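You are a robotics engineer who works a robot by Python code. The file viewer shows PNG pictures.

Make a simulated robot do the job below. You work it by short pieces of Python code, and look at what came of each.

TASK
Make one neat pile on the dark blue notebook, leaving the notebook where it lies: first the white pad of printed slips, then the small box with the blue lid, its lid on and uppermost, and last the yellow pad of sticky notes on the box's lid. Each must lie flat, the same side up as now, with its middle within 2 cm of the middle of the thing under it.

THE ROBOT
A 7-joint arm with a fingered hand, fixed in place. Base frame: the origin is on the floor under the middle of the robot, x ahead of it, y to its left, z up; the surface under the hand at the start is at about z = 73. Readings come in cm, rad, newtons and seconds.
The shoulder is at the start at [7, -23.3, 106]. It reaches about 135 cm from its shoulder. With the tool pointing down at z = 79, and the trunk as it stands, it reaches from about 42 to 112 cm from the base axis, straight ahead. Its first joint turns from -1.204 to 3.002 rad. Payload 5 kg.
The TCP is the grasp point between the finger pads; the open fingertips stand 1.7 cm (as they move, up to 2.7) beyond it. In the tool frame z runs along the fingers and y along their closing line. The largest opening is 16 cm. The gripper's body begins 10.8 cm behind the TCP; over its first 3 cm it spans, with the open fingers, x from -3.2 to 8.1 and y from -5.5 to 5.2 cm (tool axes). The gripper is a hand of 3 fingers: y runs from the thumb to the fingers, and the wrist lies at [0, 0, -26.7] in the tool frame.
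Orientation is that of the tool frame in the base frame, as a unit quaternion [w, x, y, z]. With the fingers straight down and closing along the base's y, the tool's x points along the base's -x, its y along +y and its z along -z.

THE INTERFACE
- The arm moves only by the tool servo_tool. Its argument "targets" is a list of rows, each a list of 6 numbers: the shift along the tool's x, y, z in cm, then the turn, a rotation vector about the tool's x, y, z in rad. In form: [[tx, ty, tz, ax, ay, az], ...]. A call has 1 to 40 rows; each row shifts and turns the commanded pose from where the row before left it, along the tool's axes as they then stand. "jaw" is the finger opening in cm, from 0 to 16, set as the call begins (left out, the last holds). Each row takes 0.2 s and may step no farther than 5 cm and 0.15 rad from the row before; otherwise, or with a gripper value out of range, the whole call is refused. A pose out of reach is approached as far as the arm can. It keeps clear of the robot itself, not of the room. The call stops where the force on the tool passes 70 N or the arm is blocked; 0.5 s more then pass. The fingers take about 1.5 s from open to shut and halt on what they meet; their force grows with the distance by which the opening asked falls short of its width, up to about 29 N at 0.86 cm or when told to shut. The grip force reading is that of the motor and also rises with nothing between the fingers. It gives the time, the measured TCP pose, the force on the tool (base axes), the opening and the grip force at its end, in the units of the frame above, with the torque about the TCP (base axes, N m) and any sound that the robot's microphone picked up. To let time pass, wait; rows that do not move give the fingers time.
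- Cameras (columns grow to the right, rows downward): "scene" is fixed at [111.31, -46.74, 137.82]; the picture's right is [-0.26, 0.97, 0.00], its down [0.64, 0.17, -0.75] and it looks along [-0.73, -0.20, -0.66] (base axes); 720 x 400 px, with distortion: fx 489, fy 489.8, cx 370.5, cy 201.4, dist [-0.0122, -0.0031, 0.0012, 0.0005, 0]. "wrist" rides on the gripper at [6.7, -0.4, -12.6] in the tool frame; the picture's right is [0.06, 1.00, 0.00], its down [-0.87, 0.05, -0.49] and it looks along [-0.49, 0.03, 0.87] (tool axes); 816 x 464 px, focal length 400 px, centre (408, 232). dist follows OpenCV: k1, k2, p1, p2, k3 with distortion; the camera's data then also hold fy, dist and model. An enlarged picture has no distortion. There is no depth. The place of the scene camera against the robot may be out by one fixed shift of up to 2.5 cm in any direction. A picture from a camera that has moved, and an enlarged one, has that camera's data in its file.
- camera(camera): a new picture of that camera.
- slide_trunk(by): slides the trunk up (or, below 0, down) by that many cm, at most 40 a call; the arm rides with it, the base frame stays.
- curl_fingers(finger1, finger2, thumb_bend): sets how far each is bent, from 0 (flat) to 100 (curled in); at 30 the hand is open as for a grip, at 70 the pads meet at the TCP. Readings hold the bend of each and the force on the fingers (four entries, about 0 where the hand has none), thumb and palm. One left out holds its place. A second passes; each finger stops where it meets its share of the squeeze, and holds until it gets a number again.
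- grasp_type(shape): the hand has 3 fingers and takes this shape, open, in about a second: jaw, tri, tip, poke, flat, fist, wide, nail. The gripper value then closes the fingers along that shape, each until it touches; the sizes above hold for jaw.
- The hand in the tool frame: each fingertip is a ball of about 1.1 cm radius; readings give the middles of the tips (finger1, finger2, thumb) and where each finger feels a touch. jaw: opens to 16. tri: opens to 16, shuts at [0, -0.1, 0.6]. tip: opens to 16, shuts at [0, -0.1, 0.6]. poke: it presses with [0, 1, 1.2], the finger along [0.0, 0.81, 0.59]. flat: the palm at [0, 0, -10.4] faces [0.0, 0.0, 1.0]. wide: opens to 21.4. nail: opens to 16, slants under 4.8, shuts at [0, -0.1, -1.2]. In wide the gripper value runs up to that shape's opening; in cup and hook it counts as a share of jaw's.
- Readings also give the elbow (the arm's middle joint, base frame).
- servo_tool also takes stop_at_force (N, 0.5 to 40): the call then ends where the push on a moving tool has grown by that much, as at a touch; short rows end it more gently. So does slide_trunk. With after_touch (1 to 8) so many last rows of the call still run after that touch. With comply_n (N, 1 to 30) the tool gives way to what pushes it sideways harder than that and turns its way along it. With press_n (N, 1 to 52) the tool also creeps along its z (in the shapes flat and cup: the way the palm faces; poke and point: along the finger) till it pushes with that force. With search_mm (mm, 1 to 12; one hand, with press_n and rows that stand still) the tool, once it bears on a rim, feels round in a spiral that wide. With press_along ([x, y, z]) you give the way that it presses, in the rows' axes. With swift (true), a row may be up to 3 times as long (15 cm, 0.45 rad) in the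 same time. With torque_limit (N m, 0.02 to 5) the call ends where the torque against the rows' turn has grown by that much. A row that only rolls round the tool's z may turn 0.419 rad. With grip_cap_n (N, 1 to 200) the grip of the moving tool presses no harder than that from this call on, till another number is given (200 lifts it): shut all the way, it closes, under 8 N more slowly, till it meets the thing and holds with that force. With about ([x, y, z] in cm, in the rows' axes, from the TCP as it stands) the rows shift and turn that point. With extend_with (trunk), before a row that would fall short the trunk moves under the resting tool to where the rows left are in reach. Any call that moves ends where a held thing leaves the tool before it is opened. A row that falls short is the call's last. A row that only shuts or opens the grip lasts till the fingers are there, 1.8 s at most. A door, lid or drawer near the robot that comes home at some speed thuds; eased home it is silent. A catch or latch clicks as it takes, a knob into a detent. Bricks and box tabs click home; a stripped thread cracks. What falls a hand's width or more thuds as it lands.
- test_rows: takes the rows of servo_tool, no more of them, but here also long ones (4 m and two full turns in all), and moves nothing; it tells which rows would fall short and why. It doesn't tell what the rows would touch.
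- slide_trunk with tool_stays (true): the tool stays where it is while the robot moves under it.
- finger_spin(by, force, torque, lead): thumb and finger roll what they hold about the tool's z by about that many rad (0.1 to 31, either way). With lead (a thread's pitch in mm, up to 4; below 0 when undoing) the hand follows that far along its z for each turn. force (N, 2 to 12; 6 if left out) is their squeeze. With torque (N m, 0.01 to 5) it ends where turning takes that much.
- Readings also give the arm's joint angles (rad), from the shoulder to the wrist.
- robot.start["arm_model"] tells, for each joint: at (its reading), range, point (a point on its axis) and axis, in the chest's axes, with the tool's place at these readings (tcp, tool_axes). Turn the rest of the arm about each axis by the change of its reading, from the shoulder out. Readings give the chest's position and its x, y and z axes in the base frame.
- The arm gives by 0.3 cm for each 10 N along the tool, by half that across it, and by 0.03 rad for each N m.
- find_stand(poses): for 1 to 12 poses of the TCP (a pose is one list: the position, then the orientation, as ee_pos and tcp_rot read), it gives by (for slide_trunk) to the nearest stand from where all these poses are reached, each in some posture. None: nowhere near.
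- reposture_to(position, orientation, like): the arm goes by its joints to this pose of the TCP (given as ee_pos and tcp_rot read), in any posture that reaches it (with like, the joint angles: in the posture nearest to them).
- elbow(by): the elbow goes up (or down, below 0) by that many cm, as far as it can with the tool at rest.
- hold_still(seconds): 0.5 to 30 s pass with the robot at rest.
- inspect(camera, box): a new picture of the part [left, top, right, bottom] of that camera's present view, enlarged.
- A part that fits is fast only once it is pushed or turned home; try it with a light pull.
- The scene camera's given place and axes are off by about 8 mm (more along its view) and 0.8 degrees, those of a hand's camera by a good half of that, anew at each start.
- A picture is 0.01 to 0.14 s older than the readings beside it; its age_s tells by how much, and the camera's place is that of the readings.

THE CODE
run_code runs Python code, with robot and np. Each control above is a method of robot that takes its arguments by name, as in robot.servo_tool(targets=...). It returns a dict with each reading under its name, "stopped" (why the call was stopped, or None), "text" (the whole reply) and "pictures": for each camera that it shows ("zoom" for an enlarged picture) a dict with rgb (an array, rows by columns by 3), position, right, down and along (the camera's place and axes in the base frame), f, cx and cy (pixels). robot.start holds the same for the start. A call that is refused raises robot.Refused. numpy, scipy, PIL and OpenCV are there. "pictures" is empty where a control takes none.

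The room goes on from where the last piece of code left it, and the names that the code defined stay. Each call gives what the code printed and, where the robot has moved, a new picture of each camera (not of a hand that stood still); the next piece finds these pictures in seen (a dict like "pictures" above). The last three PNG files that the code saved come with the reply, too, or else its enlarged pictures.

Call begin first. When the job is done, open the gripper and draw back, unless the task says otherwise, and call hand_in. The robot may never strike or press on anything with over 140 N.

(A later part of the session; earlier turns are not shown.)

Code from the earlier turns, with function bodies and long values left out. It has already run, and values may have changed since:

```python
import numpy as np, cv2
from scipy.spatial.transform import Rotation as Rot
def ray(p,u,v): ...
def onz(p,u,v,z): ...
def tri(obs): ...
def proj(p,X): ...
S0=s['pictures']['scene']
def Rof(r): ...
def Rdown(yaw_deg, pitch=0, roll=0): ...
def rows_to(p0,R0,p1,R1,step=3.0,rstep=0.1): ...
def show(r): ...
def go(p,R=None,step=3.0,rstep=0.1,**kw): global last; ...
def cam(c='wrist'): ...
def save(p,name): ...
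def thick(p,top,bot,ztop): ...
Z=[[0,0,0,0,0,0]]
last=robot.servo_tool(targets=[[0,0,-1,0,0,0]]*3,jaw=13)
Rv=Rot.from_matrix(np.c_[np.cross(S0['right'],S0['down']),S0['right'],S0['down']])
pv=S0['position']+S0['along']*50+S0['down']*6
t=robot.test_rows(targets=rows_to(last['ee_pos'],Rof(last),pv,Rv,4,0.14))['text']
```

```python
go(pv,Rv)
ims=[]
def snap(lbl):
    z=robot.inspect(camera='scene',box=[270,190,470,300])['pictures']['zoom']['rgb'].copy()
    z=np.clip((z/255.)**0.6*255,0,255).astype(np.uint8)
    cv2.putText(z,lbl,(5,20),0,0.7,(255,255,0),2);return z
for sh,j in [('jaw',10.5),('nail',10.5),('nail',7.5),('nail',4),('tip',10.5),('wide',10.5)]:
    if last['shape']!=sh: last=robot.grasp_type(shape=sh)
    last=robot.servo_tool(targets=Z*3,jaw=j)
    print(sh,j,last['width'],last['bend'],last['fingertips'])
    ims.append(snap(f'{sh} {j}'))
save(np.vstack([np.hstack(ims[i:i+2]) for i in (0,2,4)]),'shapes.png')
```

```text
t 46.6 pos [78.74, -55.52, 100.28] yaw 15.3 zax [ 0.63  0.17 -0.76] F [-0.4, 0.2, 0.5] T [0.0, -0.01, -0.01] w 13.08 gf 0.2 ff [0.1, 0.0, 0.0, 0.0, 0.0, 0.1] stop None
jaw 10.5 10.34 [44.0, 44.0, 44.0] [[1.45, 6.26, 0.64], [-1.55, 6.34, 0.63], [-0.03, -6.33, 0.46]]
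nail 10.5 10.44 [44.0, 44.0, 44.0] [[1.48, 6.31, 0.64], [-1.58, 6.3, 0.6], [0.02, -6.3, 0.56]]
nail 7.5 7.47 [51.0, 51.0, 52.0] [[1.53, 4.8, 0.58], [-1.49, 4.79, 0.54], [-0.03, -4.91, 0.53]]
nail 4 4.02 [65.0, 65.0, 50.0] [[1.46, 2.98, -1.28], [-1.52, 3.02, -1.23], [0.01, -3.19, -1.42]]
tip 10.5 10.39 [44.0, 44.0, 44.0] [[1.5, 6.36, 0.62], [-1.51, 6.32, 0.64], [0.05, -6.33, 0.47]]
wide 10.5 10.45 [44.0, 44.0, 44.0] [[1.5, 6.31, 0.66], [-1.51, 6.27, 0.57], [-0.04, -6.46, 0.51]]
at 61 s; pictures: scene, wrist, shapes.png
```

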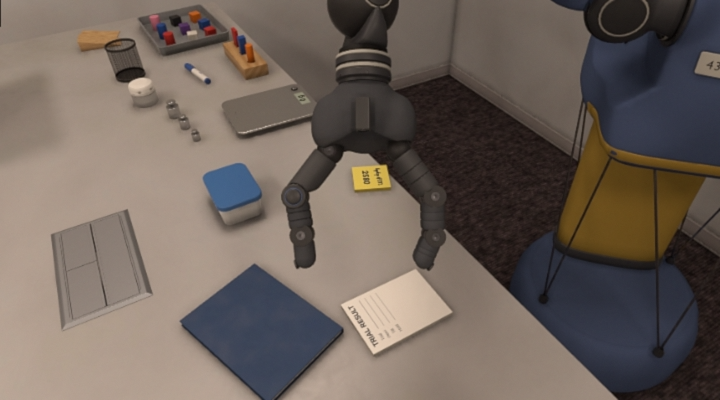

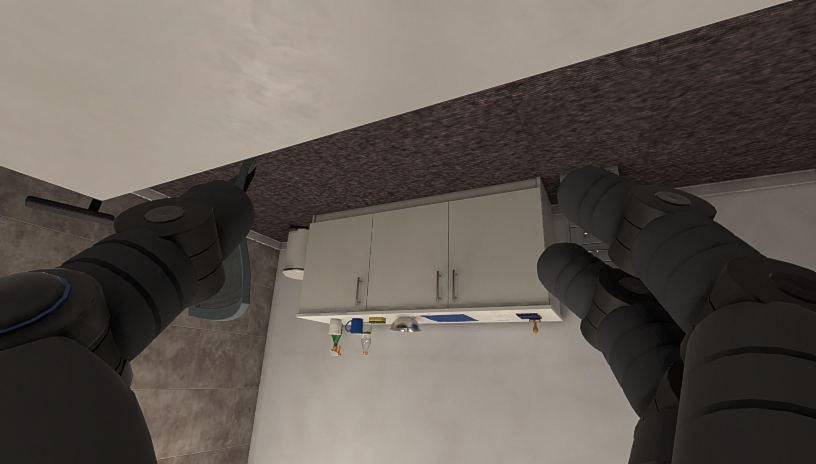

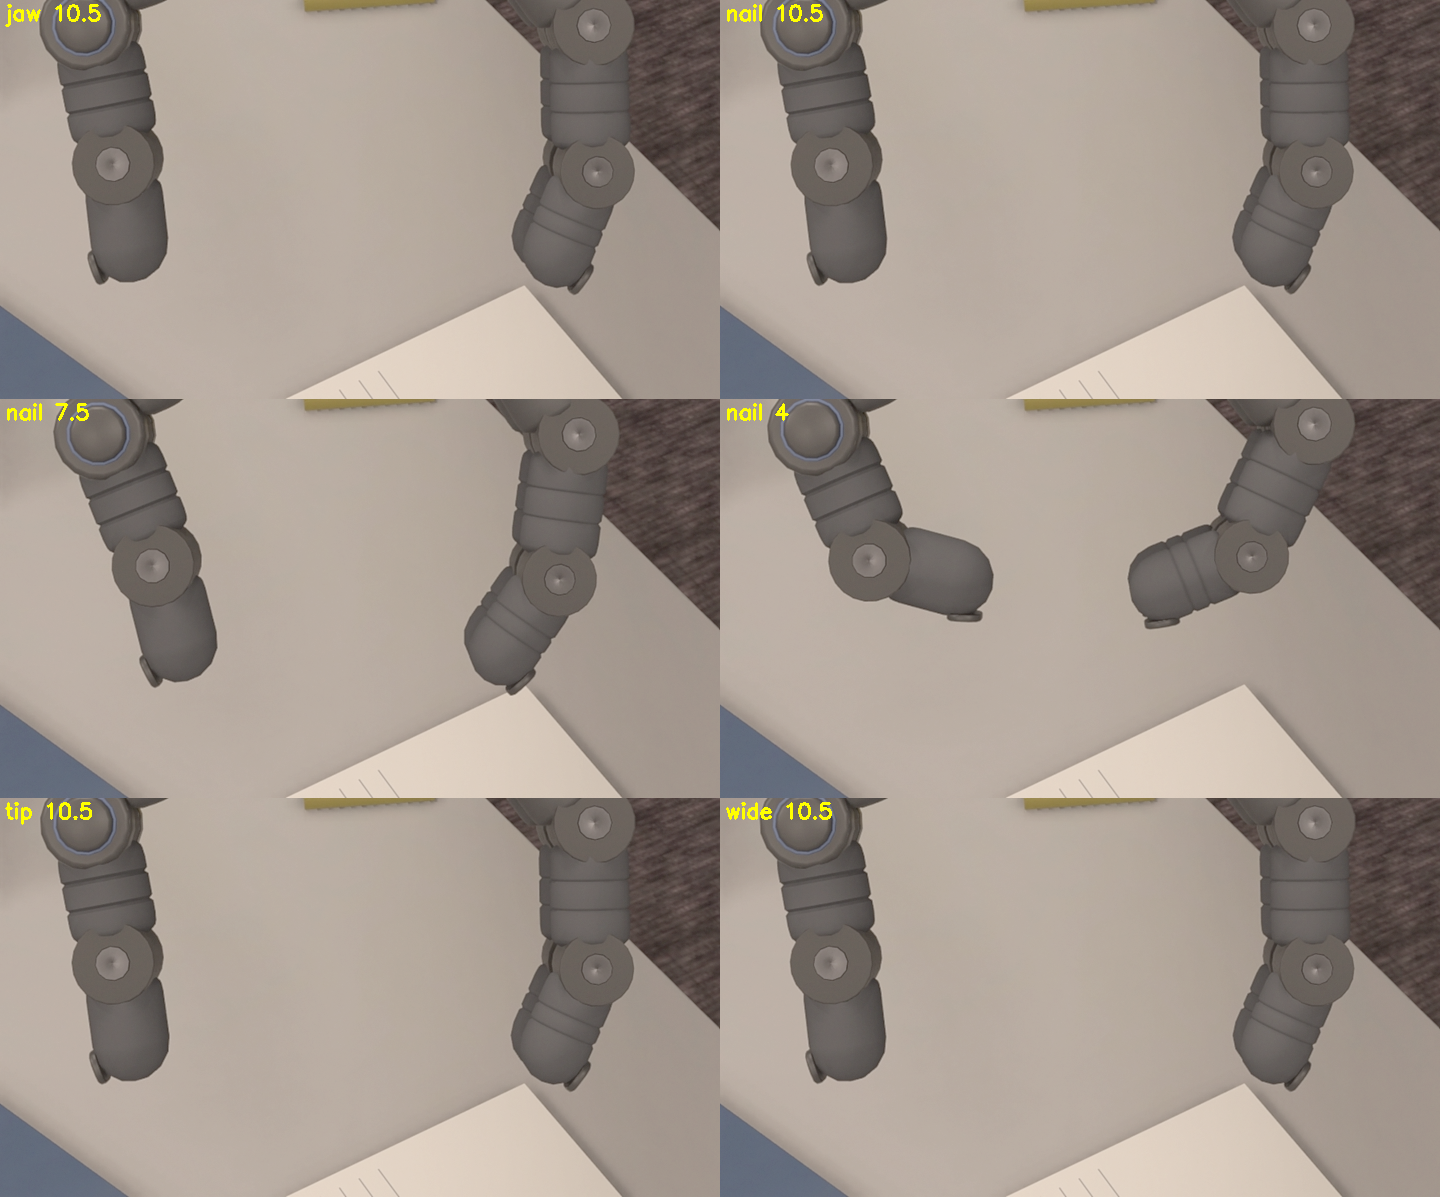

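```python
last=robot.grasp_type(shape='jaw')
last=robot.servo_tool(targets=Z*3,jaw=12)
go([66.1,-54.4,90],Rdown(-45))
go([66.1,-54.4,80],Rdown(-45,roll=-1.4),step=2)
def quad(p,mask):
    cs,_=cv2.findContours(mask.astype(np.uint8),cv2.RETR_EXTERNAL,cv2.CHAIN_APPROX_NONE)
    c=max(cs,key=cv2.contourArea)
    return cv2.approxPolyDP(c,6,True)[:,0,:]
```

```text
t 67.3 pos [66.34, -54.31, 90.0] yaw -45.2 zax [ 0.01 -0.   -1.  ] F [0.1, -0.9, -0.3] T [0.04, 0.03, -0.04] w 11.98 gf 0.0 ff [0.0, 0.0, 0.0, 0.0, 0.0, 0.0] stop None
t 68.8 pos [65.94, -54.4, 79.98] yaw -44.8 zax [ 0.01  0.02 -1.  ] F [-0.1, -0.1, -0.2] T [0.01, 0.01, 0.01] w 11.98 gf 0.0 ff [0.0, 0.0, 0.0, 0.0, 0.0, 0.1] stop None
at 69 s; pictures: scene, wrist
```

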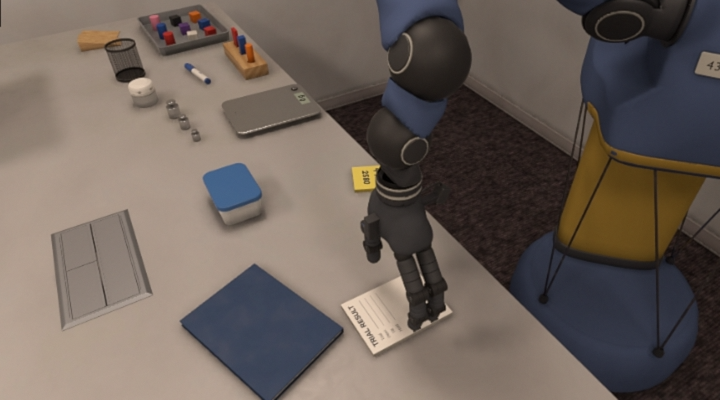

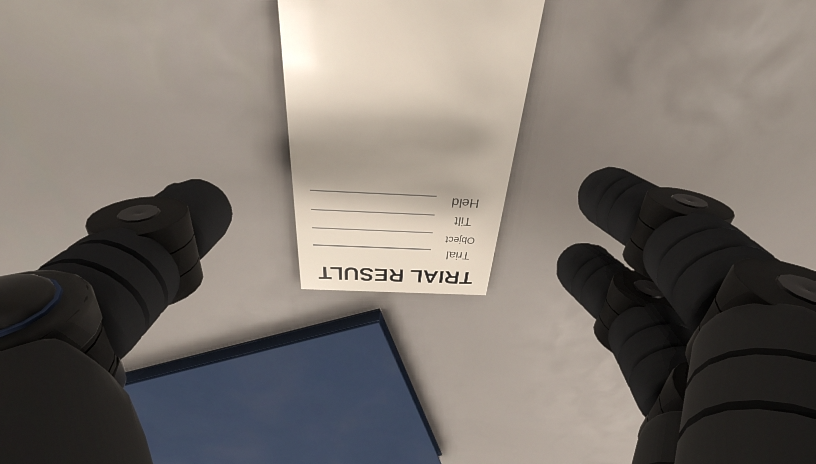

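```python
W7=seen['wrist']
c=[onz(W7,*a,74.3) for a in [(301,289),(486,295),(278,0),(545,0)]]
print(c)
u=(c[2]-c[0])/np.linalg.norm(c[2]-c[0])+(c[3]-c[1])/np.linalg.norm(c[3]-c[1]);u/=np.linalg.norm(u)
cen=(c[0]+c[1])/2+u*7.4;ang=np.degrees(np.arctan2(u[1],u[0]));print(cen,ang,np.linalg.norm(c[0]-c[1]))
yawW=ang-180
RW=Rdown(yawW,roll=-1.4)
pW=cen[:2]+0.1*np.array([0.707,0.707])
go([*pW,76.2],RW,step=1)
go([*pW,75.3],RW,step=0.3)
go([*pW,74.2],RW,step=0.1,stop_at_force=3)
last=robot.servo_tool(targets=Z*8,press_n=5);show(last);print(last['fingertips'])
```

```text
[array([ 67.41, -63.58,  74.3 ]), array([ 74.91, -55.99,  74.3 ]), array([ 57.32, -53.5 ,  74.3 ]), array([ 64.35, -45.46,  74.3 ])]
[ 65.92 -54.56  74.3 ] 135.05726115422436 10.662316118042725
t 69.9 pos [65.9, -54.46, 76.26] yaw -44.9 zax [ 0.01  0.01 -1.  ] F [-0.7, 0.3, -0.5] T [-0.02, -0.01, 0.01] w 11.98 gf 0.1 ff [0.0, 0.0, 0.1, 0.0, 0.0, 0.0] stop None
t 70.9 pos [66.07, -54.33, 75.25] yaw -44.7 zax [ 0.02  0.01 -1.  ] F [0.0, -0.3, 0.2] T [-0.04, -0.03, 0.02] w 11.98 gf 0.1 ff [0.0, 0.0, 0.0, 0.0, 0.0, 0.0] stop None
t 72.7 pos [65.92, -54.47, 74.95] yaw -45.2 zax [ 0.02  0.02 -1.  ] F [-0.9, 0.1, -0.6] T [-0.02, 0.02, 0.0] w 11.98 gf 0.0 ff [0.1, 0.0, 0.0, 0.1, 0.1, 0.0] stop stopped in row 6: the force on the tool changed by as much as was asked; the commanded pose now lies on the row's line, as far along as the tool got
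t 74.5 pos [65.9, -54.54, 74.75] yaw -45.3 zax [ 0.01  0.01 -1.  ] F [-0.9, -0.5, 4.7] T [-0.23, 0.26, 0.02] w 12.01 gf 0.1 ff [0.1, 0.1, 0.1, 0.1, 4.3, 0.1] stop None
    touch: [-, -, [0.04, -8.03, 1.58]]
[[1.6, 7.05, 0.64], [-1.54, 6.97, 0.74], [-0.02, -7.15, 0.49]]
at 75 s; pictures: scene, wrist
```

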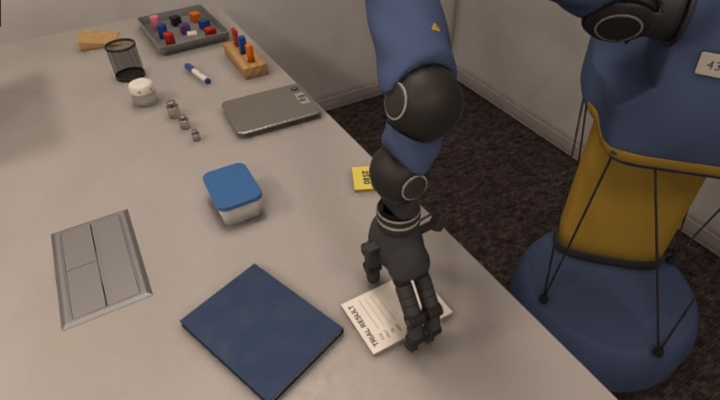

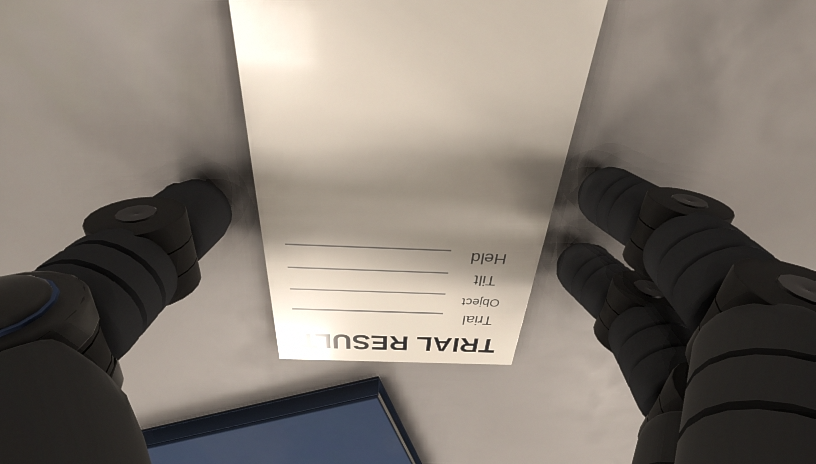

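```python
last=robot.servo_tool(targets=[[0,0,0.05,0,0,0]]+Z*9,jaw=8.5,grip_cap_n=12);show(last);print(last['fingertips'],last['bend'],last.get('mean force'))
zb=robot.inspect(camera='scene',box=[340,270,470,370])
```

```text
t 77.3 pos [65.97, -54.41, 74.85] yaw -45.3 zax [ 0.01  0.01 -1.  ] F [0.3, -0.6, 5.4] T [-0.24, 0.25, 0.0] w 9.64 gf 5.0 ff [2.3, 2.2, 0.1, 0.0, 7.6, 0.0] stop None
    touch: [[1.51, 4.95, 1.08], [-1.6, 4.97, 1.09], [0.05, -6.16, 1.16]]
[[1.53, 5.7, 0.64], [-1.49, 5.69, 0.55], [-0.05, -6.51, 0.45]] [47.0, 47.0, 45.0] [-0.09, 0.26, 6.15]
at 77 s; pictures: scene, wrist, 077_zoom.png
```

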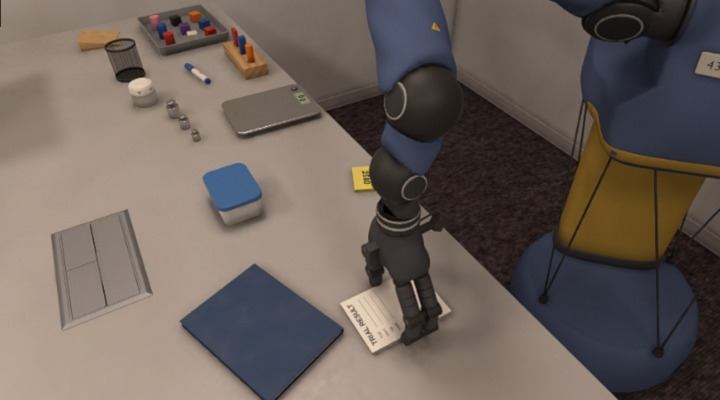

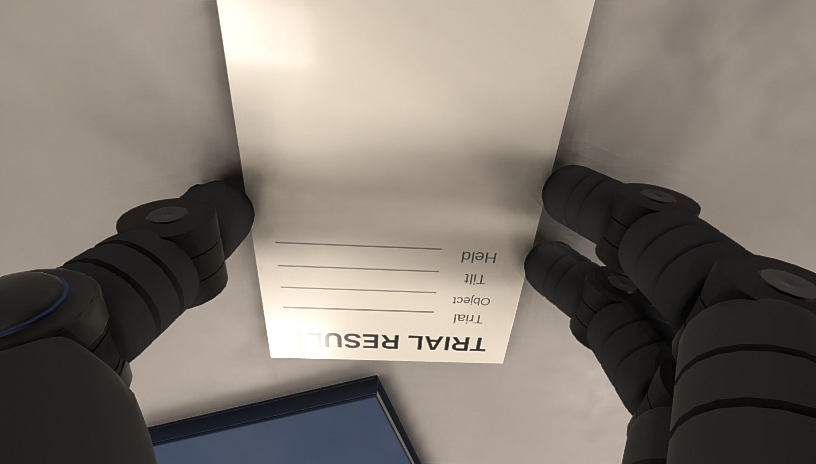

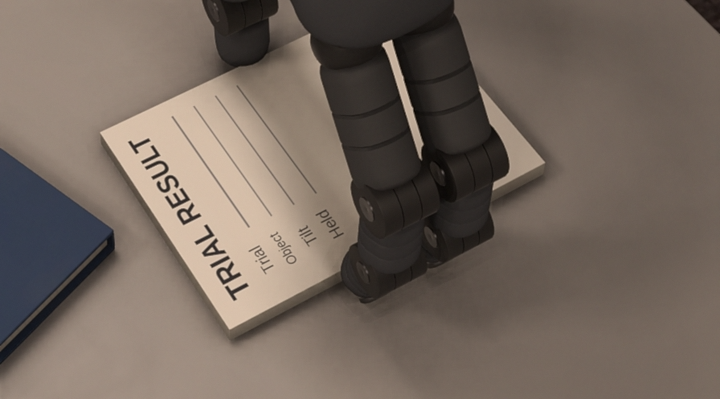

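```python
last=robot.servo_tool(targets=[[0,0,-0.06,0,0,0]]*5+Z*3);show(last);print(last['fingertips'],last.get('mean force'))
if not last['stopped']:
    last=robot.servo_tool(targets=[[0,0,-0.08,0,0,0]]*6+Z*5);show(last);print(last['fingertips'],last.get('mean force'))
zb=robot.inspect(camera='scene',box=[340,270,470,370])
```

```text
t 79.0 pos [66.04, -54.41, 74.88] yaw -45.3 zax [ 0.02  0.02 -1.  ] F [-0.7, 0.1, 1.5] T [0.05, -0.04, 0.0] w 9.5 gf 5.2 ff [1.9, 1.8, 0.0, 0.0, 4.2, 0.1] stop None
    touch: [[1.51, 4.96, 1.27], [-1.5, 4.94, 1.29], [0.03, -5.54, 1.0]]
[[1.53, 5.61, 0.56], [-1.55, 5.62, 0.64], [0.01, -6.39, 0.43]] [-0.54, -0.54, 2.26]
t 81.8 pos [66.01, -54.36, 75.53] yaw -45.2 zax [ 0.01  0.01 -1.  ] F [-0.2, 0.7, 1.5] T [-0.06, 0.05, 0.01] w 8.38 gf 0.2 ff [0.1, 0.1, 0.1, 0.0, 1.1, 0.0] stop stopped in row 11: the held thing left the tool; the commanded pose is now the measured one
    touch: [-, -, [-0.03, -5.41, 1.62]]
[[1.46, 5.35, 0.66], [-1.57, 5.14, 0.59], [-0.06, -5.34, 0.51]] [0.65, 0.53, 2.73]
at 82 s; pictures: scene, wrist, 081_zoom.png
```

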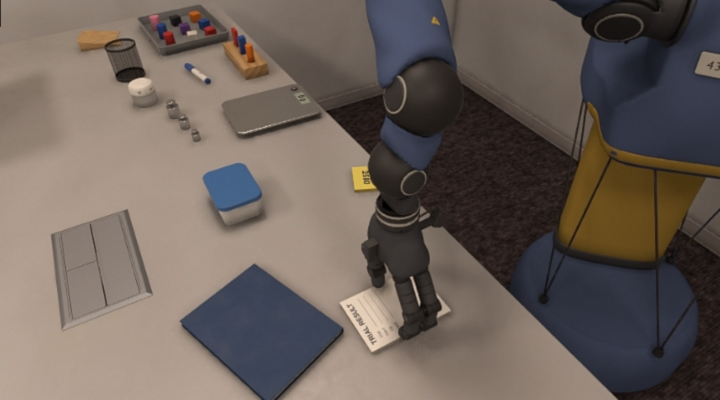

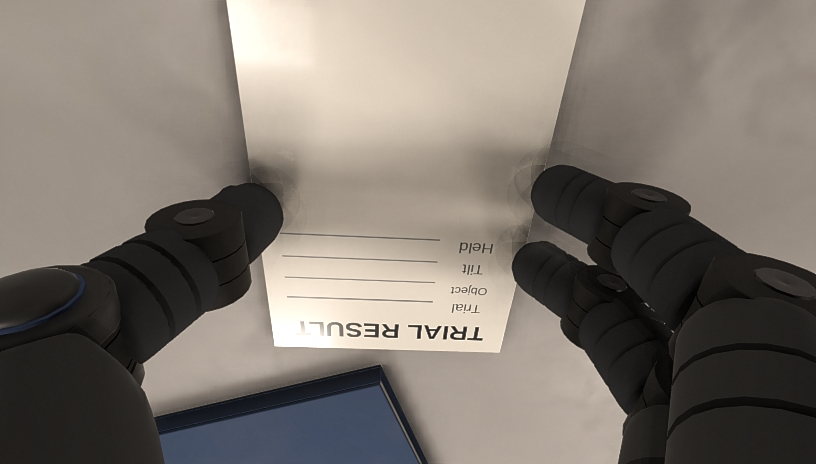

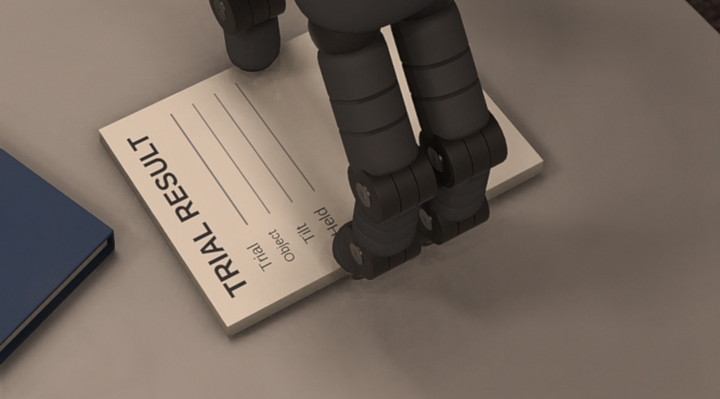

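```python
last=robot.servo_tool(targets=[[0,0,-1,0,0,0]]*3,jaw=12.5)
go([56,-44,92],Rdown(-45))
W8=cam()
```

```text
t 84.8 pos [55.78, -43.91, 91.77] yaw -45.3 zax [ 0.01 -0.   -1.  ] F [0.5, 0.4, -0.4] T [0.03, -0.01, 0.03] w 12.42 gf 0.1 ff [0.0, 0.1, 0.1, 0.0, 0.0, 0.0] stop None
at 85 s; pictures: scene, wrist
```

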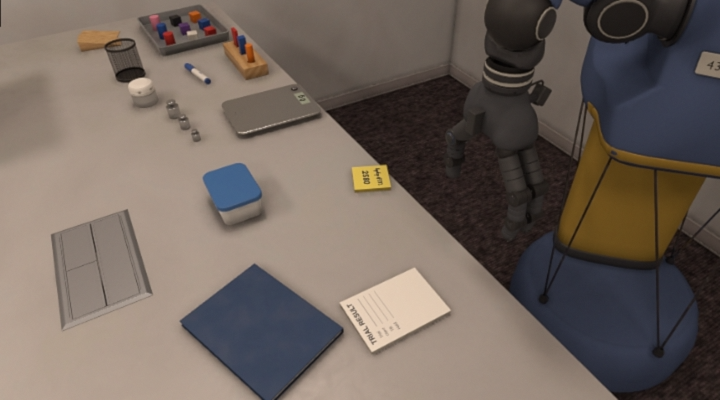

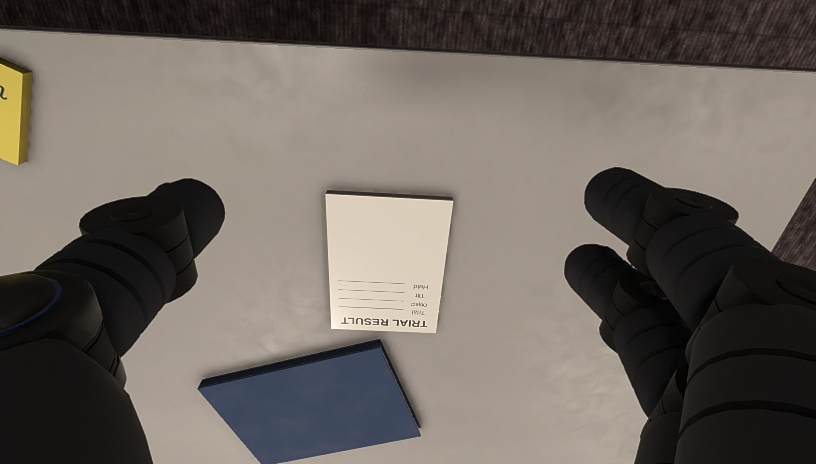

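```python
DZ=0.55
e=[onz(W8,*a,73.03+DZ) for a in [(0,28),(400,49),(815,70)]];print(e)
ed=(e[2]-e[0]);ed/=np.linalg.norm(ed);en=np.array([-ed[1],ed[0],0]);print(np.degrees(np.arctan2(ed[1],ed[0])),en)
c=[onz(W8,*a,73.83+DZ) for a in [(332,328),(435,333),(453,201),(326,194)]];print(c)
cen=np.mean(c,0);u=(c[3]-c[0]+c[2]-c[1]);print(cen,np.linalg.norm(u)/2,np.degrees(np.arctan2(u[1],u[0])),np.linalg.norm(c[0]-c[1]),np.linalg.norm(c[2]-c[3]))
u/=np.linalg.norm(u)
print('centre to edge',(e[1]-cen)@en)
E0=e[1].copy()
RW=Rdown(-44.7,roll=-0.7)
pg=cen[:2]-2*u[:2]+0.1*np.array([0.707,0.707])
go([*pg,82],RW)
go([*pg,76],RW,step=1)
go([*pg,74.95],RW,step=0.2,stop_at_force=4)
```

```text
[array([ 33.36, -61.28,  73.58]), array([ 52.54, -41.67,  73.58]), array([ 73.48, -20.18,  73.58])]
45.695949303450746 [-0.72  0.7   0.  ]
[array([ 66.89, -63.85,  74.38]), array([ 74.29, -56.58,  74.38]), array([ 63.93, -46.04,  74.38]), array([ 56.51, -53.43,  74.38])]
[ 65.41 -54.98  74.38] 14.742928667090842 134.7209298259894 10.375540274144559 10.470807922330113
centre to edge 18.504016746669574
t 87.0 pos [66.84, -56.16, 82.14] yaw -44.6 zax [-0.    0.01 -1.  ] F [-0.4, 0.0, 0.0] T [-0.03, 0.01, 0.01] w 12.42 gf 0.1 ff [0.1, 0.0, 0.1, 0.0, 0.0, 0.0] stop None
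t 88.8 pos [67.0, -56.48, 75.79] yaw -44.7 zax [ 0.01  0.01 -1.  ] F [-0.7, -0.2, -0.2] T [-0.02, 0.01, 0.01] w 12.42 gf 0.0 ff [0.0, 0.0, 0.0, 0.0, 0.1, 0.1] stop None
t 90.3 pos [66.81, -56.43, 75.17] yaw -44.7 zax [ 0.01  0.01 -1.  ] F [0.1, -0.3, 0.6] T [0.02, 0.03, 0.0] w 12.42 gf 0.0 ff [0.0, 0.0, 0.1, 0.0, 0.0, 0.0] stop None
at 90 s; pictures: scene, wrist
```

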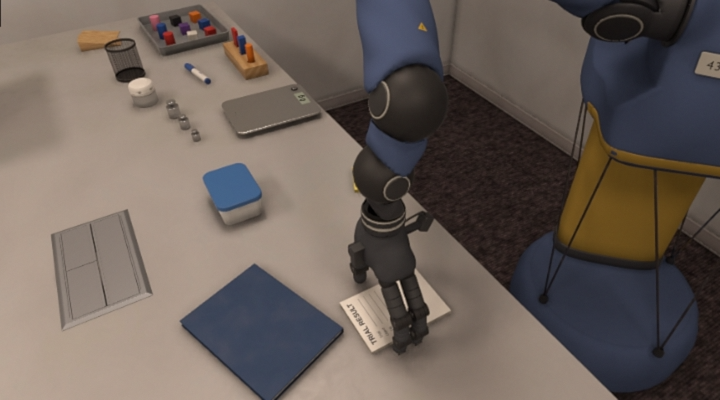

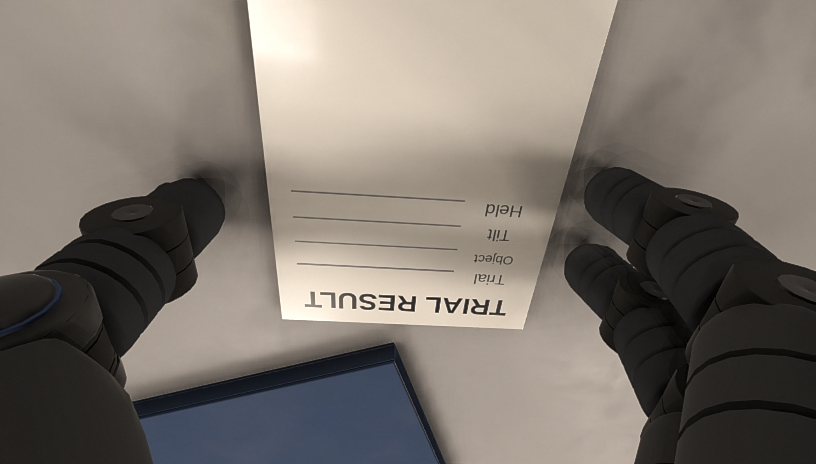

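```python
last=robot.servo_tool(targets=[[0,0,0.08,0,0,0]]*8,stop_at_force=2.5);show(last)
last=robot.servo_tool(targets=Z*8,jaw=9,grip_cap_n=8,press_n=3);show(last)
def rel(d,n,**kw):
    global last
    t=Rof(last).inv().apply(np.array(d,float))/n
    last=robot.servo_tool(targets=[[*map(float,t),0,0,0]]*n,**kw);show(last);return last
p_start=np.array(last['ee_pos'])
rel(en*6,15,press_n=3)
```

```text
t 91.9 pos [66.96, -56.27, 74.78] yaw -44.7 zax [ 0.01  0.01 -1.  ] F [0.0, 0.2, 0.5] T [-0.01, 0.01, -0.05] w 12.55 gf 0.1 ff [0.0, 0.0, 0.0, 0.0, 0.5, 0.0] stop stopped in row 6: the force on the tool changed by as much as was asked; the commanded pose now lies on the row's line, as far along as the tool got
    touch: [-, -, [0.22, -8.12, 1.72]]
t 95.0 pos [66.92, -56.26, 74.76] yaw -44.8 zax [ 0.01  0.01 -1.  ] F [1.3, 0.0, 3.3] T [0.03, -0.02, -0.02] w 9.6 gf 4.9 ff [2.9, 3.1, 0.0, 0.1, 5.1, 0.0] stop None
    touch: [[1.6, 5.1, 1.14], [-1.5, 4.94, 1.04], [-0.03, -5.69, 0.87]]
t 98.5 pos [62.55, -52.05, 74.87] yaw -44.8 zax [ 0.01  0.01 -1.  ] F [1.2, -0.5, 2.5] T [-0.02, 0.0, -0.01] w 9.54 gf 5.0 ff [2.5, 2.8, 0.0, 0.0, 4.9, 0.0] stop None
    touch: [[1.61, 5.05, 1.12], [-1.48, 4.84, 1.04], [-0.02, -5.57, 0.95]]
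at 98 s; pictures: scene, wrist
```

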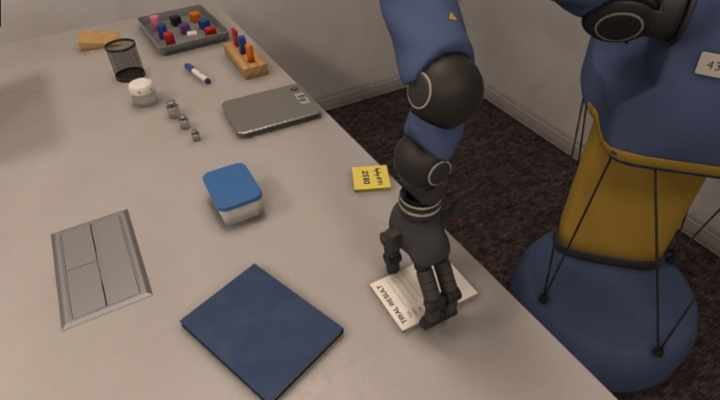

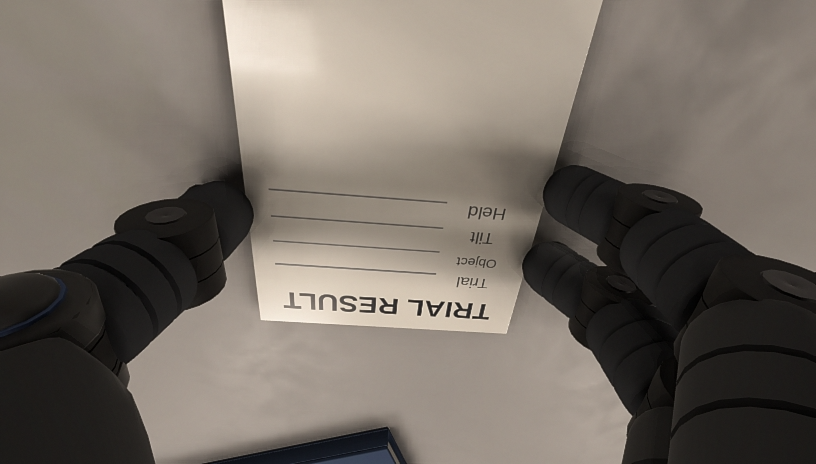

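```python
done=(np.array(last['ee_pos'])-p_start)@en;print(done)
rel(en*(16.5-done),26,press_n=3)
last=robot.servo_tool(targets=Z*5,jaw=12.5);show(last)
rel([0,0,4],4)
go([*(E0+en*4)[:2],86],Rdown(-45))
W9=cam()
```

```text
6.06790282497082
t 104.0 pos [55.22, -44.87, 74.84] yaw -44.8 zax [ 0.01  0.01 -1.  ] F [-0.1, -1.3, 3.1] T [-0.05, -0.04, -0.03] w 9.52 gf 5.3 ff [2.1, 2.6, 0.1, 0.1, 5.2, 0.0] stop None
    touch: [[1.42, 4.91, 0.98], [-1.5, 4.88, 1.19], [-0.01, -5.59, 0.86]]
t 106.3 pos [55.22, -44.86, 74.79] yaw -44.7 zax [ 0.01  0.01 -1.  ] F [-1.0, -0.6, 0.6] T [-0.03, 0.04, -0.01] w 12.62 gf 0.1 ff [0.0, 0.0, 0.0, 0.1, 0.6, 0.1] stop None
    touch: [-, -, [0.34, -8.23, 1.56]]
t 107.6 pos [55.2, -44.85, 78.76] yaw -44.7 zax [ 0.01  0.01 -1.  ] F [0.5, -0.1, 0.3] T [0.03, -0.01, -0.02] w 12.52 gf 0.0 ff [0.0, 0.0, 0.0, 0.0, 0.0, 0.0] stop None
t 108.9 pos [49.63, -39.2, 85.89] yaw -44.8 zax [ 0.  0. -1.] F [0.3, -0.3, -0.3] T [0.01, 0.01, 0.0] w 12.52 gf 0.1 ff [0.0, 0.0, 0.1, 0.0, 0.0, 0.0] stop None
at 109 s; pictures: scene, wrist
```

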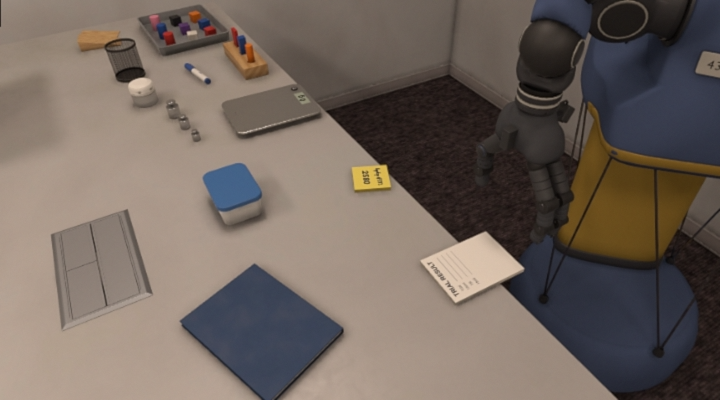

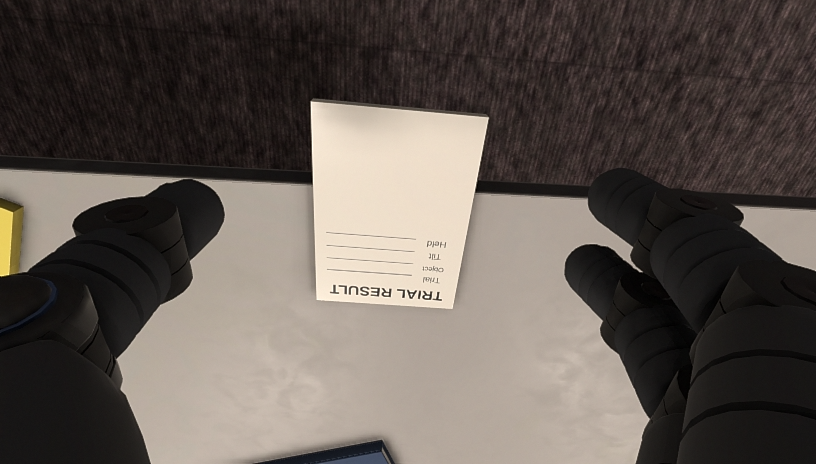

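```python
e=[onz(W9,*a,73.03+DZ) for a in [(0,168),(300,183),(490,192),(815,209)]];print(e,[(x-E0)@en for x in e])
c=[onz(W9,*a,73.83+DZ) for a in [(317,299),(453,308),(487,118),(311,102)]];print(c,[(x-E0)@en for x in c])
cen=np.mean(c,0);u=(c[3]-c[0]+c[2]-c[1]);ang=np.degrees(np.arctan2(u[1],u[0]));print(cen,np.linalg.norm(u)/2,ang,np.linalg.norm(c[0]-c[1]),np.linalg.norm(c[2]-c[3]))
u/=np.linalg.norm(u)
dc=(np.mean(e[1:3],0)-cen)@en;print('centre inside edge',dc)
offW=dc+2.9
v=np.array([u[1],-u[0],0])
pg=cen+u*offW+0.35*v
RW=Rdown(ang-180,roll=-0.6)
go([*pg[:2],78],RW,step=2)
go([*pg[:2],75.3],RW,step=0.7)
go([*pg[:2],74.1],RW,step=0.15,stop_at_force=3)
zb=robot.inspect(camera='scene',box=[410,200,570,310])
```

```text
[array([ 33.9 , -60.83,  73.58]), array([ 47.54, -46.83,  73.58]), array([ 56.47, -37.62,  73.58]), array([ 72.45, -21.31,  73.58])] [np.float64(-0.04269716320419015), np.float64(-0.03165547483226705), np.float64(0.012292499084440855), np.float64(-0.030335713577789747)]
[array([ 54.66, -52.69,  74.38]), array([ 62.24, -45.4 ,  74.38]), array([ 52.02, -34.86,  74.38]), array([ 44.47, -42.09,  74.38])] [np.float64(-9.223552625222906), np.float64(-9.550860389302173), np.float64(5.124120739778052), np.float64(5.476367366033207)]
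[ 53.35 -43.76  74.38] 14.693936689882255 133.9934876459447 10.516931686804165 10.453157406549831
centre inside edge 2.0337997393045484
t 110.2 pos [49.97, -39.65, 78.1] yaw -46.3 zax [-0.    0.01 -1.  ] F [-0.3, 0.6, -0.9] T [-0.01, -0.04, 0.0] w 12.52 gf 0.1 ff [0.0, 0.1, 0.1, 0.0, 0.1, 0.1] stop None
t 111.6 pos [50.38, -39.96, 75.3] yaw -45.9 zax [ 0.01  0.01 -1.  ] F [-0.9, 0.4, 0.5] T [-0.02, 0.03, 0.01] w 12.52 gf 0.0 ff [0.1, 0.0, 0.0, 0.1, 0.0, 0.0] stop None
t 113.8 pos [50.06, -39.95, 74.22] yaw -45.9 zax [ 0.01  0.01 -1.  ] F [-0.4, 0.1, -0.6] T [-0.01, 0.0, 0.03] w 12.52 gf 0.0 ff [0.0, 0.0, 0.0, 0.1, 0.0, 0.0] stop None
at 114 s; pictures: scene, wrist, 104_zoom.png
```

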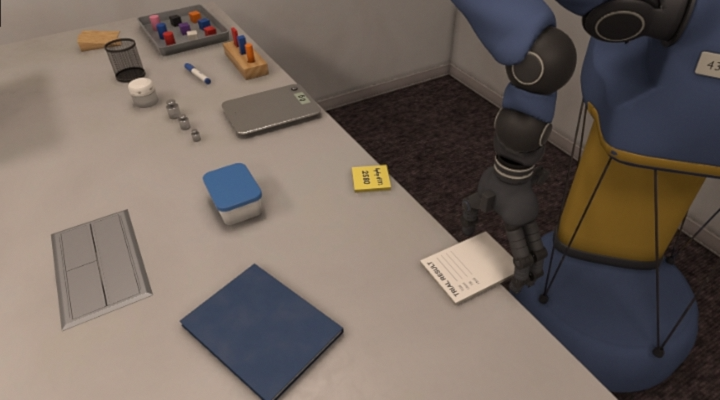

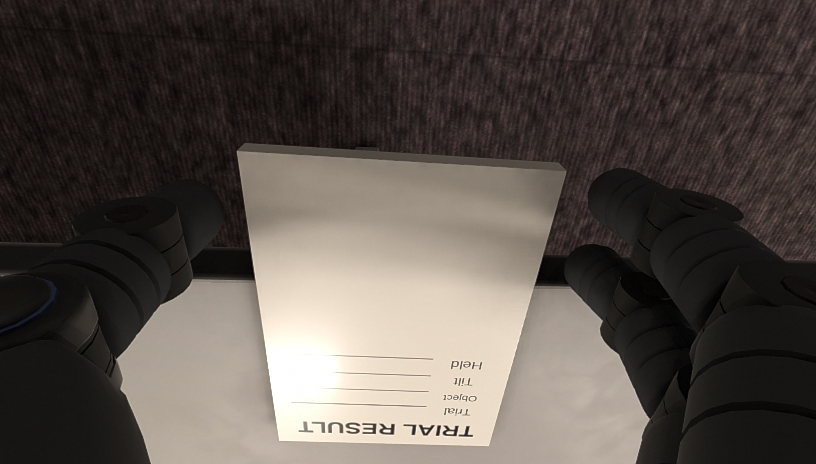

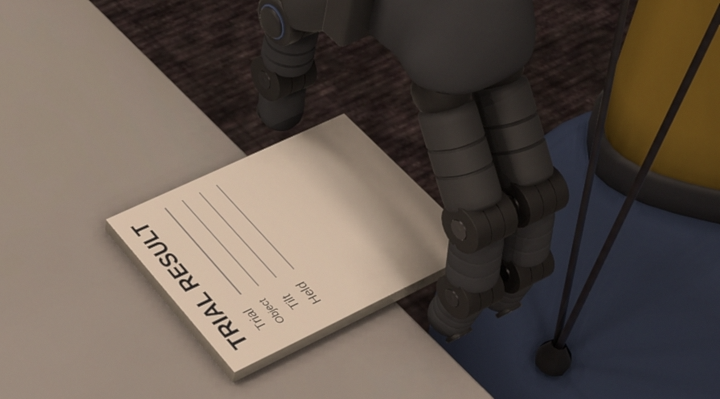

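```python
def totool(X,r=None):
    r=r or last
    return Rof(r).inv().apply(np.array(X)-np.array(r['ee_pos']))
W10=seen['wrist']
print([totool(onz(W10,*a,73.83+DZ)-[0,0,DZ]) for a in [(279,441),(490,446),(565,171),(237,152)]])
rel([0,0,-0.15],2)
last=robot.servo_tool(targets=Z*10,jaw=8.5,grip_cap_n=18);show(last);print(last['fingertips'],last.get('mean force'))
```

```text
[array([-12.56,  -5.64,   0.36]), array([-12.52,   5.02,   0.5 ]), array([2.38, 5.03, 0.44]), array([ 2.4 , -5.54,  0.31])]
t 114.5 pos [50.1, -39.72, 74.06] yaw -45.9 zax [ 0.01  0.01 -1.  ] F [0.0, 0.4, 0.9] T [-0.03, -0.01, 0.01] w 12.52 gf 0.0 ff [0.0, 0.0, 0.0, 0.0, 0.0, 0.1] stop None
t 117.2 pos [50.09, -39.72, 74.04] yaw -45.9 zax [ 0.01  0.01 -1.  ] F [0.0, 0.0, 0.5] T [0.04, -0.02, 0.04] w 9.41 gf 18.1 ff [8.8, 9.7, 0.0, 0.0, 18.2, 0.0] stop None
    touch: [[1.56, 4.88, 0.59], [-1.44, 4.83, 0.6], [-0.01, -5.58, 0.29]]
[[1.54, 5.67, 0.55], [-1.49, 5.71, 0.58], [-0.02, -6.44, 0.43]] [0.16, 0.09, -0.04]
at 117 s; pictures: scene, wrist
```

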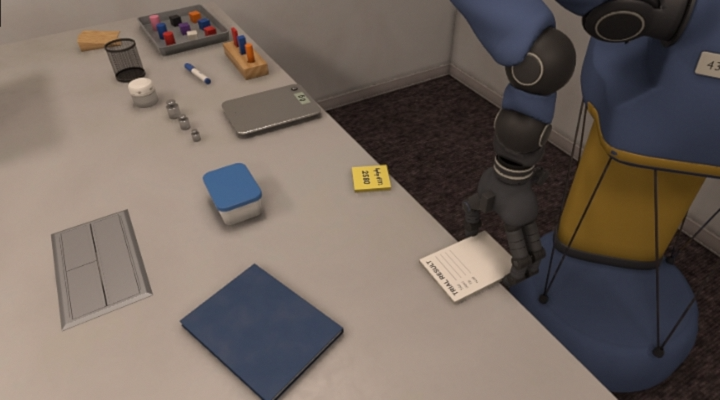

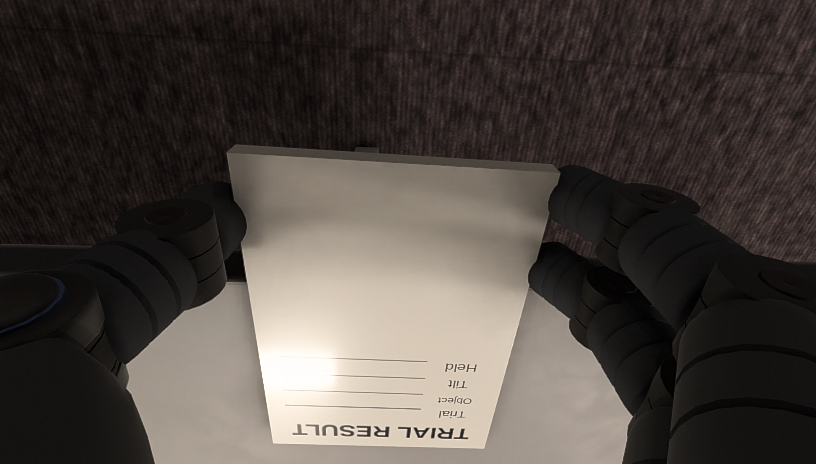

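```python
W11=seen['wrist'];r11=last
rel([0,0,1.5],8)
last=robot.hold_still(seconds=1);show(last);print(last.get('mean force'))
zb=robot.inspect(camera='scene',box=[410,200,570,310])
```

```text
t 119.3 pos [50.13, -39.96, 75.52] yaw -45.9 zax [ 0.01  0.01 -1.  ] F [0.0, 0.4, -1.4] T [0.04, -0.02, 0.0] w 9.38 gf 17.9 ff [8.8, 9.5, 0.0, 0.0, 18.5, 0.0] stop None
    touch: [[1.46, 4.8, 0.57], [-1.49, 4.75, 0.6], [-0.01, -5.58, 0.3]]
t 120.3 pos [50.13, -39.96, 75.52] yaw -45.9 zax [ 0.01  0.01 -1.  ] F [1.3, -0.5, -0.2] T [0.07, 0.03, -0.02] w 9.38 gf 18.6 ff [9.0, 9.5, 0.0, 0.1, 18.5, 0.0] stop None
    touch: [[1.54, 4.79, 0.54], [-1.46, 4.78, 0.57], [0.09, -5.58, 0.33]]
[0.1, 0.17, -1.16]
at 120 s; pictures: scene, wrist, 111_zoom.png
```

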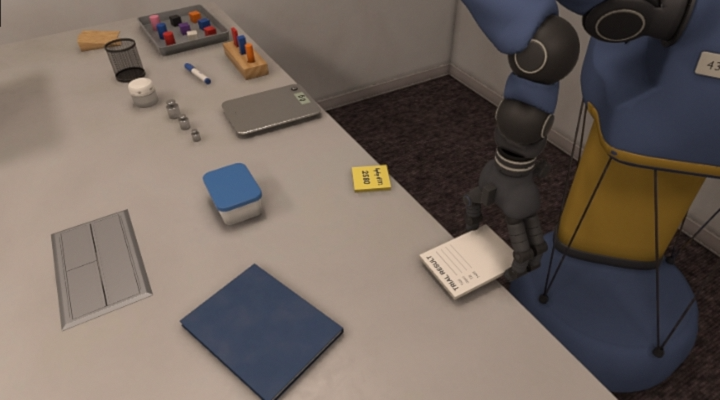

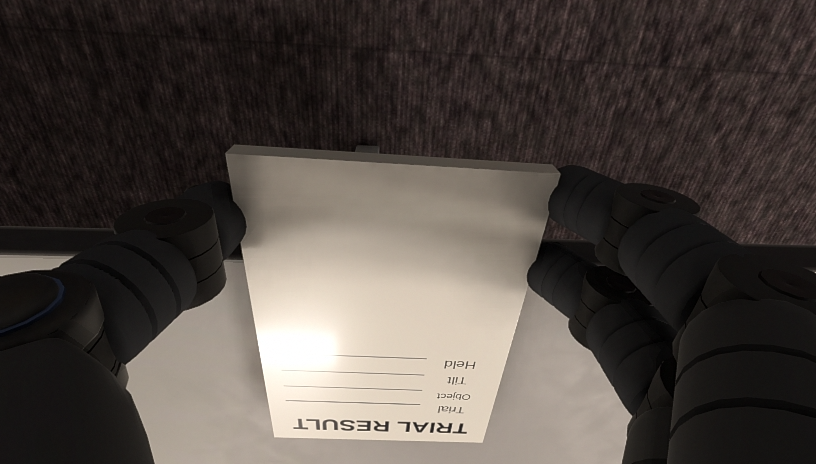

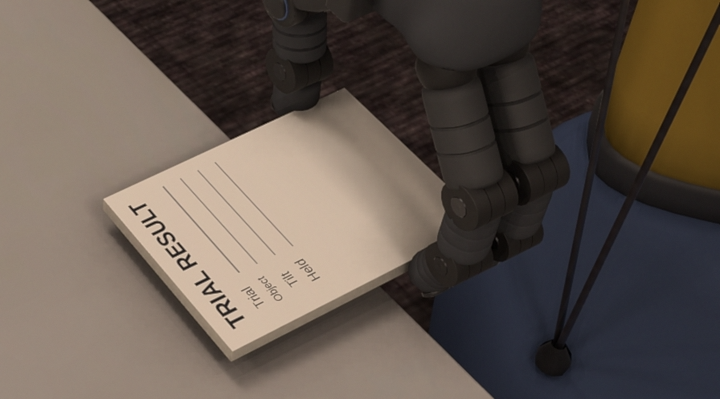

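```python
rel([0,0,3],6)
NB=np.array([74.77,-74.65]);yawN=-114.6
go([60,-50,79],Rdown(-50,roll=-0.6),step=1.2,rstep=0.05)
if not last['stopped']:
    RN=Rdown(yawN,roll=-0.6)
    pN=np.r_[NB,0]+RN.apply([5.08,0.42,0])
    go([*pN[:2],79.5],RN,step=1.2,rstep=0.05)
zb=robot.inspect(camera='scene',box=[160,240,400,400])
```

```text
t 121.9 pos [50.17, -39.75, 78.49] yaw -45.9 zax [ 0.01  0.01 -1.  ] F [-0.3, 0.2, -1.0] T [0.05, 0.02, 0.03] w 9.38 gf 18.2 ff [8.9, 9.6, 0.1, 0.0, 18.5, 0.0] stop None
    touch: [[1.48, 4.76, 0.62], [-1.48, 4.84, 0.65], [-0.03, -5.59, 0.31]]
t 124.7 pos [59.98, -50.25, 78.94] yaw -49.8 zax [ 0.01  0.01 -1.  ] F [0.7, -1.0, -1.9] T [0.05, 0.03, 0.01] w 9.38 gf 17.8 ff [8.9, 9.5, 0.1, 0.0, 18.6, 0.0] stop None
    touch: [[1.49, 4.83, 0.66], [-1.46, 4.84, 0.59], [-0.07, -5.58, 0.3]]
t 129.7 pos [77.0, -70.3, 79.59] yaw -114.9 zax [ 0.01 -0.   -1.  ] F [-0.7, 0.1, -1.3] T [0.09, -0.04, 0.03] w 9.37 gf 17.9 ff [9.1, 9.5, 0.0, 0.1, 18.5, 0.0] stop None
    touch: [[1.5, 4.9, 0.56], [-1.52, 4.88, 0.68], [0.0, -5.6, 0.31]]
at 130 s; pictures: scene, wrist, 116_zoom.png
```

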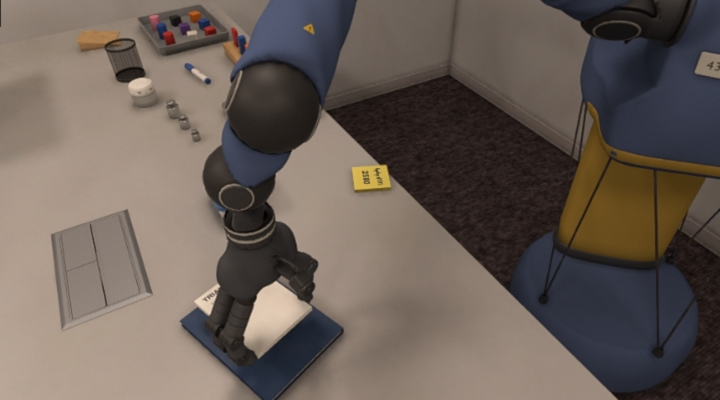

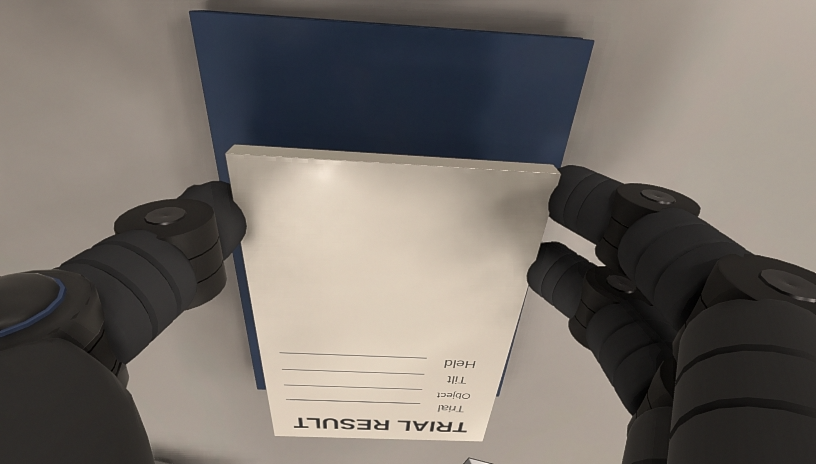

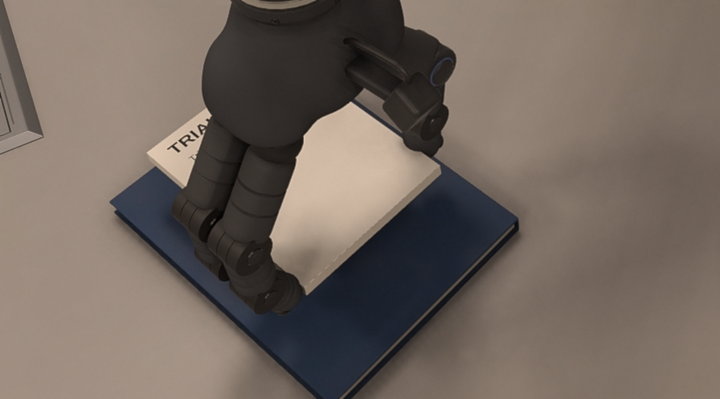

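```python
W12=seen['wrist']
nb=[onz(W12,*a,74.25+DZ) for a in [(257,389),(500,396),(594,41),(189,11)]]
def rect(c):
    c=np.array(c);cen=c.mean(0);u=c[3]-c[0]+c[2]-c[1];v=c[1]-c[0]+c[2]-c[3]
    print('cen',cen,'L %.2f W %.2f'%(np.linalg.norm(u)/2,np.linalg.norm(v)/2),'angL %.1f angW %.1f'%(np.degrees(np.arctan2(u[1],u[0])),np.degrees(np.arctan2(v[1],v[0]))));return cen
cn=rect(nb)
def pnp(p,px,L,W):
    obj=np.array([[-L/2,-W/2,0],[-L/2,W/2,0],[L/2,W/2,0],[L/2,-W/2,0]],float)
    K=np.array([[p['f'],0,p['cx']],[0,p['f'],p['cy']],[0,0,1]])
    ok,rv,tv=cv2.solvePnP(obj,np.array(px,float),K,None,flags=cv2.SOLVEPNP_IPPE)
    rv,tv=cv2.solvePnPRefineLM(obj,np.array(px,float),K,None,rv,tv)
    C=np.c_[p['right'],p['down'],p['along']];R=C@cv2.Rodrigues(rv)[0];t=C@tv[:,0]+p['position']
    print('pnp cen',t,'ang %.1f'%np.degrees(np.arctan2(R[1,0],R[0,0])),'corners z',[(t+R@o)[2].round(2) for o in obj]);return t,R
tp,Rp=pnp(W12,[(275,435),(483,441),(560,173),(226,154)],14.8,10.5)
pnp(W11,[(273,442),(485,447),(559,173),(227,153)],14.8,10.5)
pnp(W12,[(257,389),(500,396),(594,41),(189,11)],21,15.5)
print(last['joint angles'],last['elbow'])
```

```text
cen [ 74.3  -74.14  74.8 ] L 21.20 W 15.79 angL 65.0 angW -25.0
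pnp cen [ 74.31 -74.61  80.06] ang 64.7 corners z [np.float64(79.8), np.float64(79.76), np.float64(80.33), np.float64(80.36)]
pnp cen [ 53.24 -44.04  74.49] ang 133.8 corners z [np.float64(74.47), np.float64(74.42), np.float64(74.5), np.float64(74.55)]
pnp cen [ 74.35 -74.03  75.08] ang 65.0 corners z [np.float64(75.02), np.float64(74.96), np.float64(75.13), np.float64(75.19)]
[-0.759, 2.243, 0.349, 1.433, -1.091, 0.52, 2.375] [34.5, -66.54, 129.65]
at 130 s; pictures: none, as the robot has not moved
```

```python
pN=np.array(last['ee_pos'])+[0.0,0.5,0]
RN=Rdown(-114.7,pitch=1.6,roll=-0.6)
go([*pN[:2],77.0],RN,step=0.6)
go([*pN[:2],75.5],RN,step=0.08,stop_at_force=2.5)
zb=robot.inspect(camera='scene',box=[160,240,400,400])
```

```text
t 131.0 pos [77.08, -69.83, 77.07] yaw -114.8 zax [ 0.02  0.02 -1.  ] F [0.7, 0.3, -0.5] T [0.03, -0.01, 0.0] w 9.37 gf 18.5 ff [9.0, 9.4, 0.0, 0.1, 18.5, 0.0] stop None
    touch: [[1.55, 4.81, 0.65], [-1.46, 4.96, 0.54], [0.05, -5.58, 0.22]]
t 134.2 pos [77.16, -69.73, 76.21] yaw -114.8 zax [ 0.02  0.02 -1.  ] F [-0.7, 0.5, 0.1] T [-0.02, -0.06, -0.01] w 9.37 gf 18.2 ff [9.1, 10.7, 0.0, 0.1, 18.4, 0.0] stop stopped in row 13: the force on the tool changed by as much as was asked; the commanded pose now lies on the row's line, as far along as the tool got
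    touch: [[1.46, 4.93, 0.55], [-1.59, 5.07, 0.76], [-0.04, -5.6, 0.31]]
at 134 s; pictures: scene, wrist, 120_zoom.png
```

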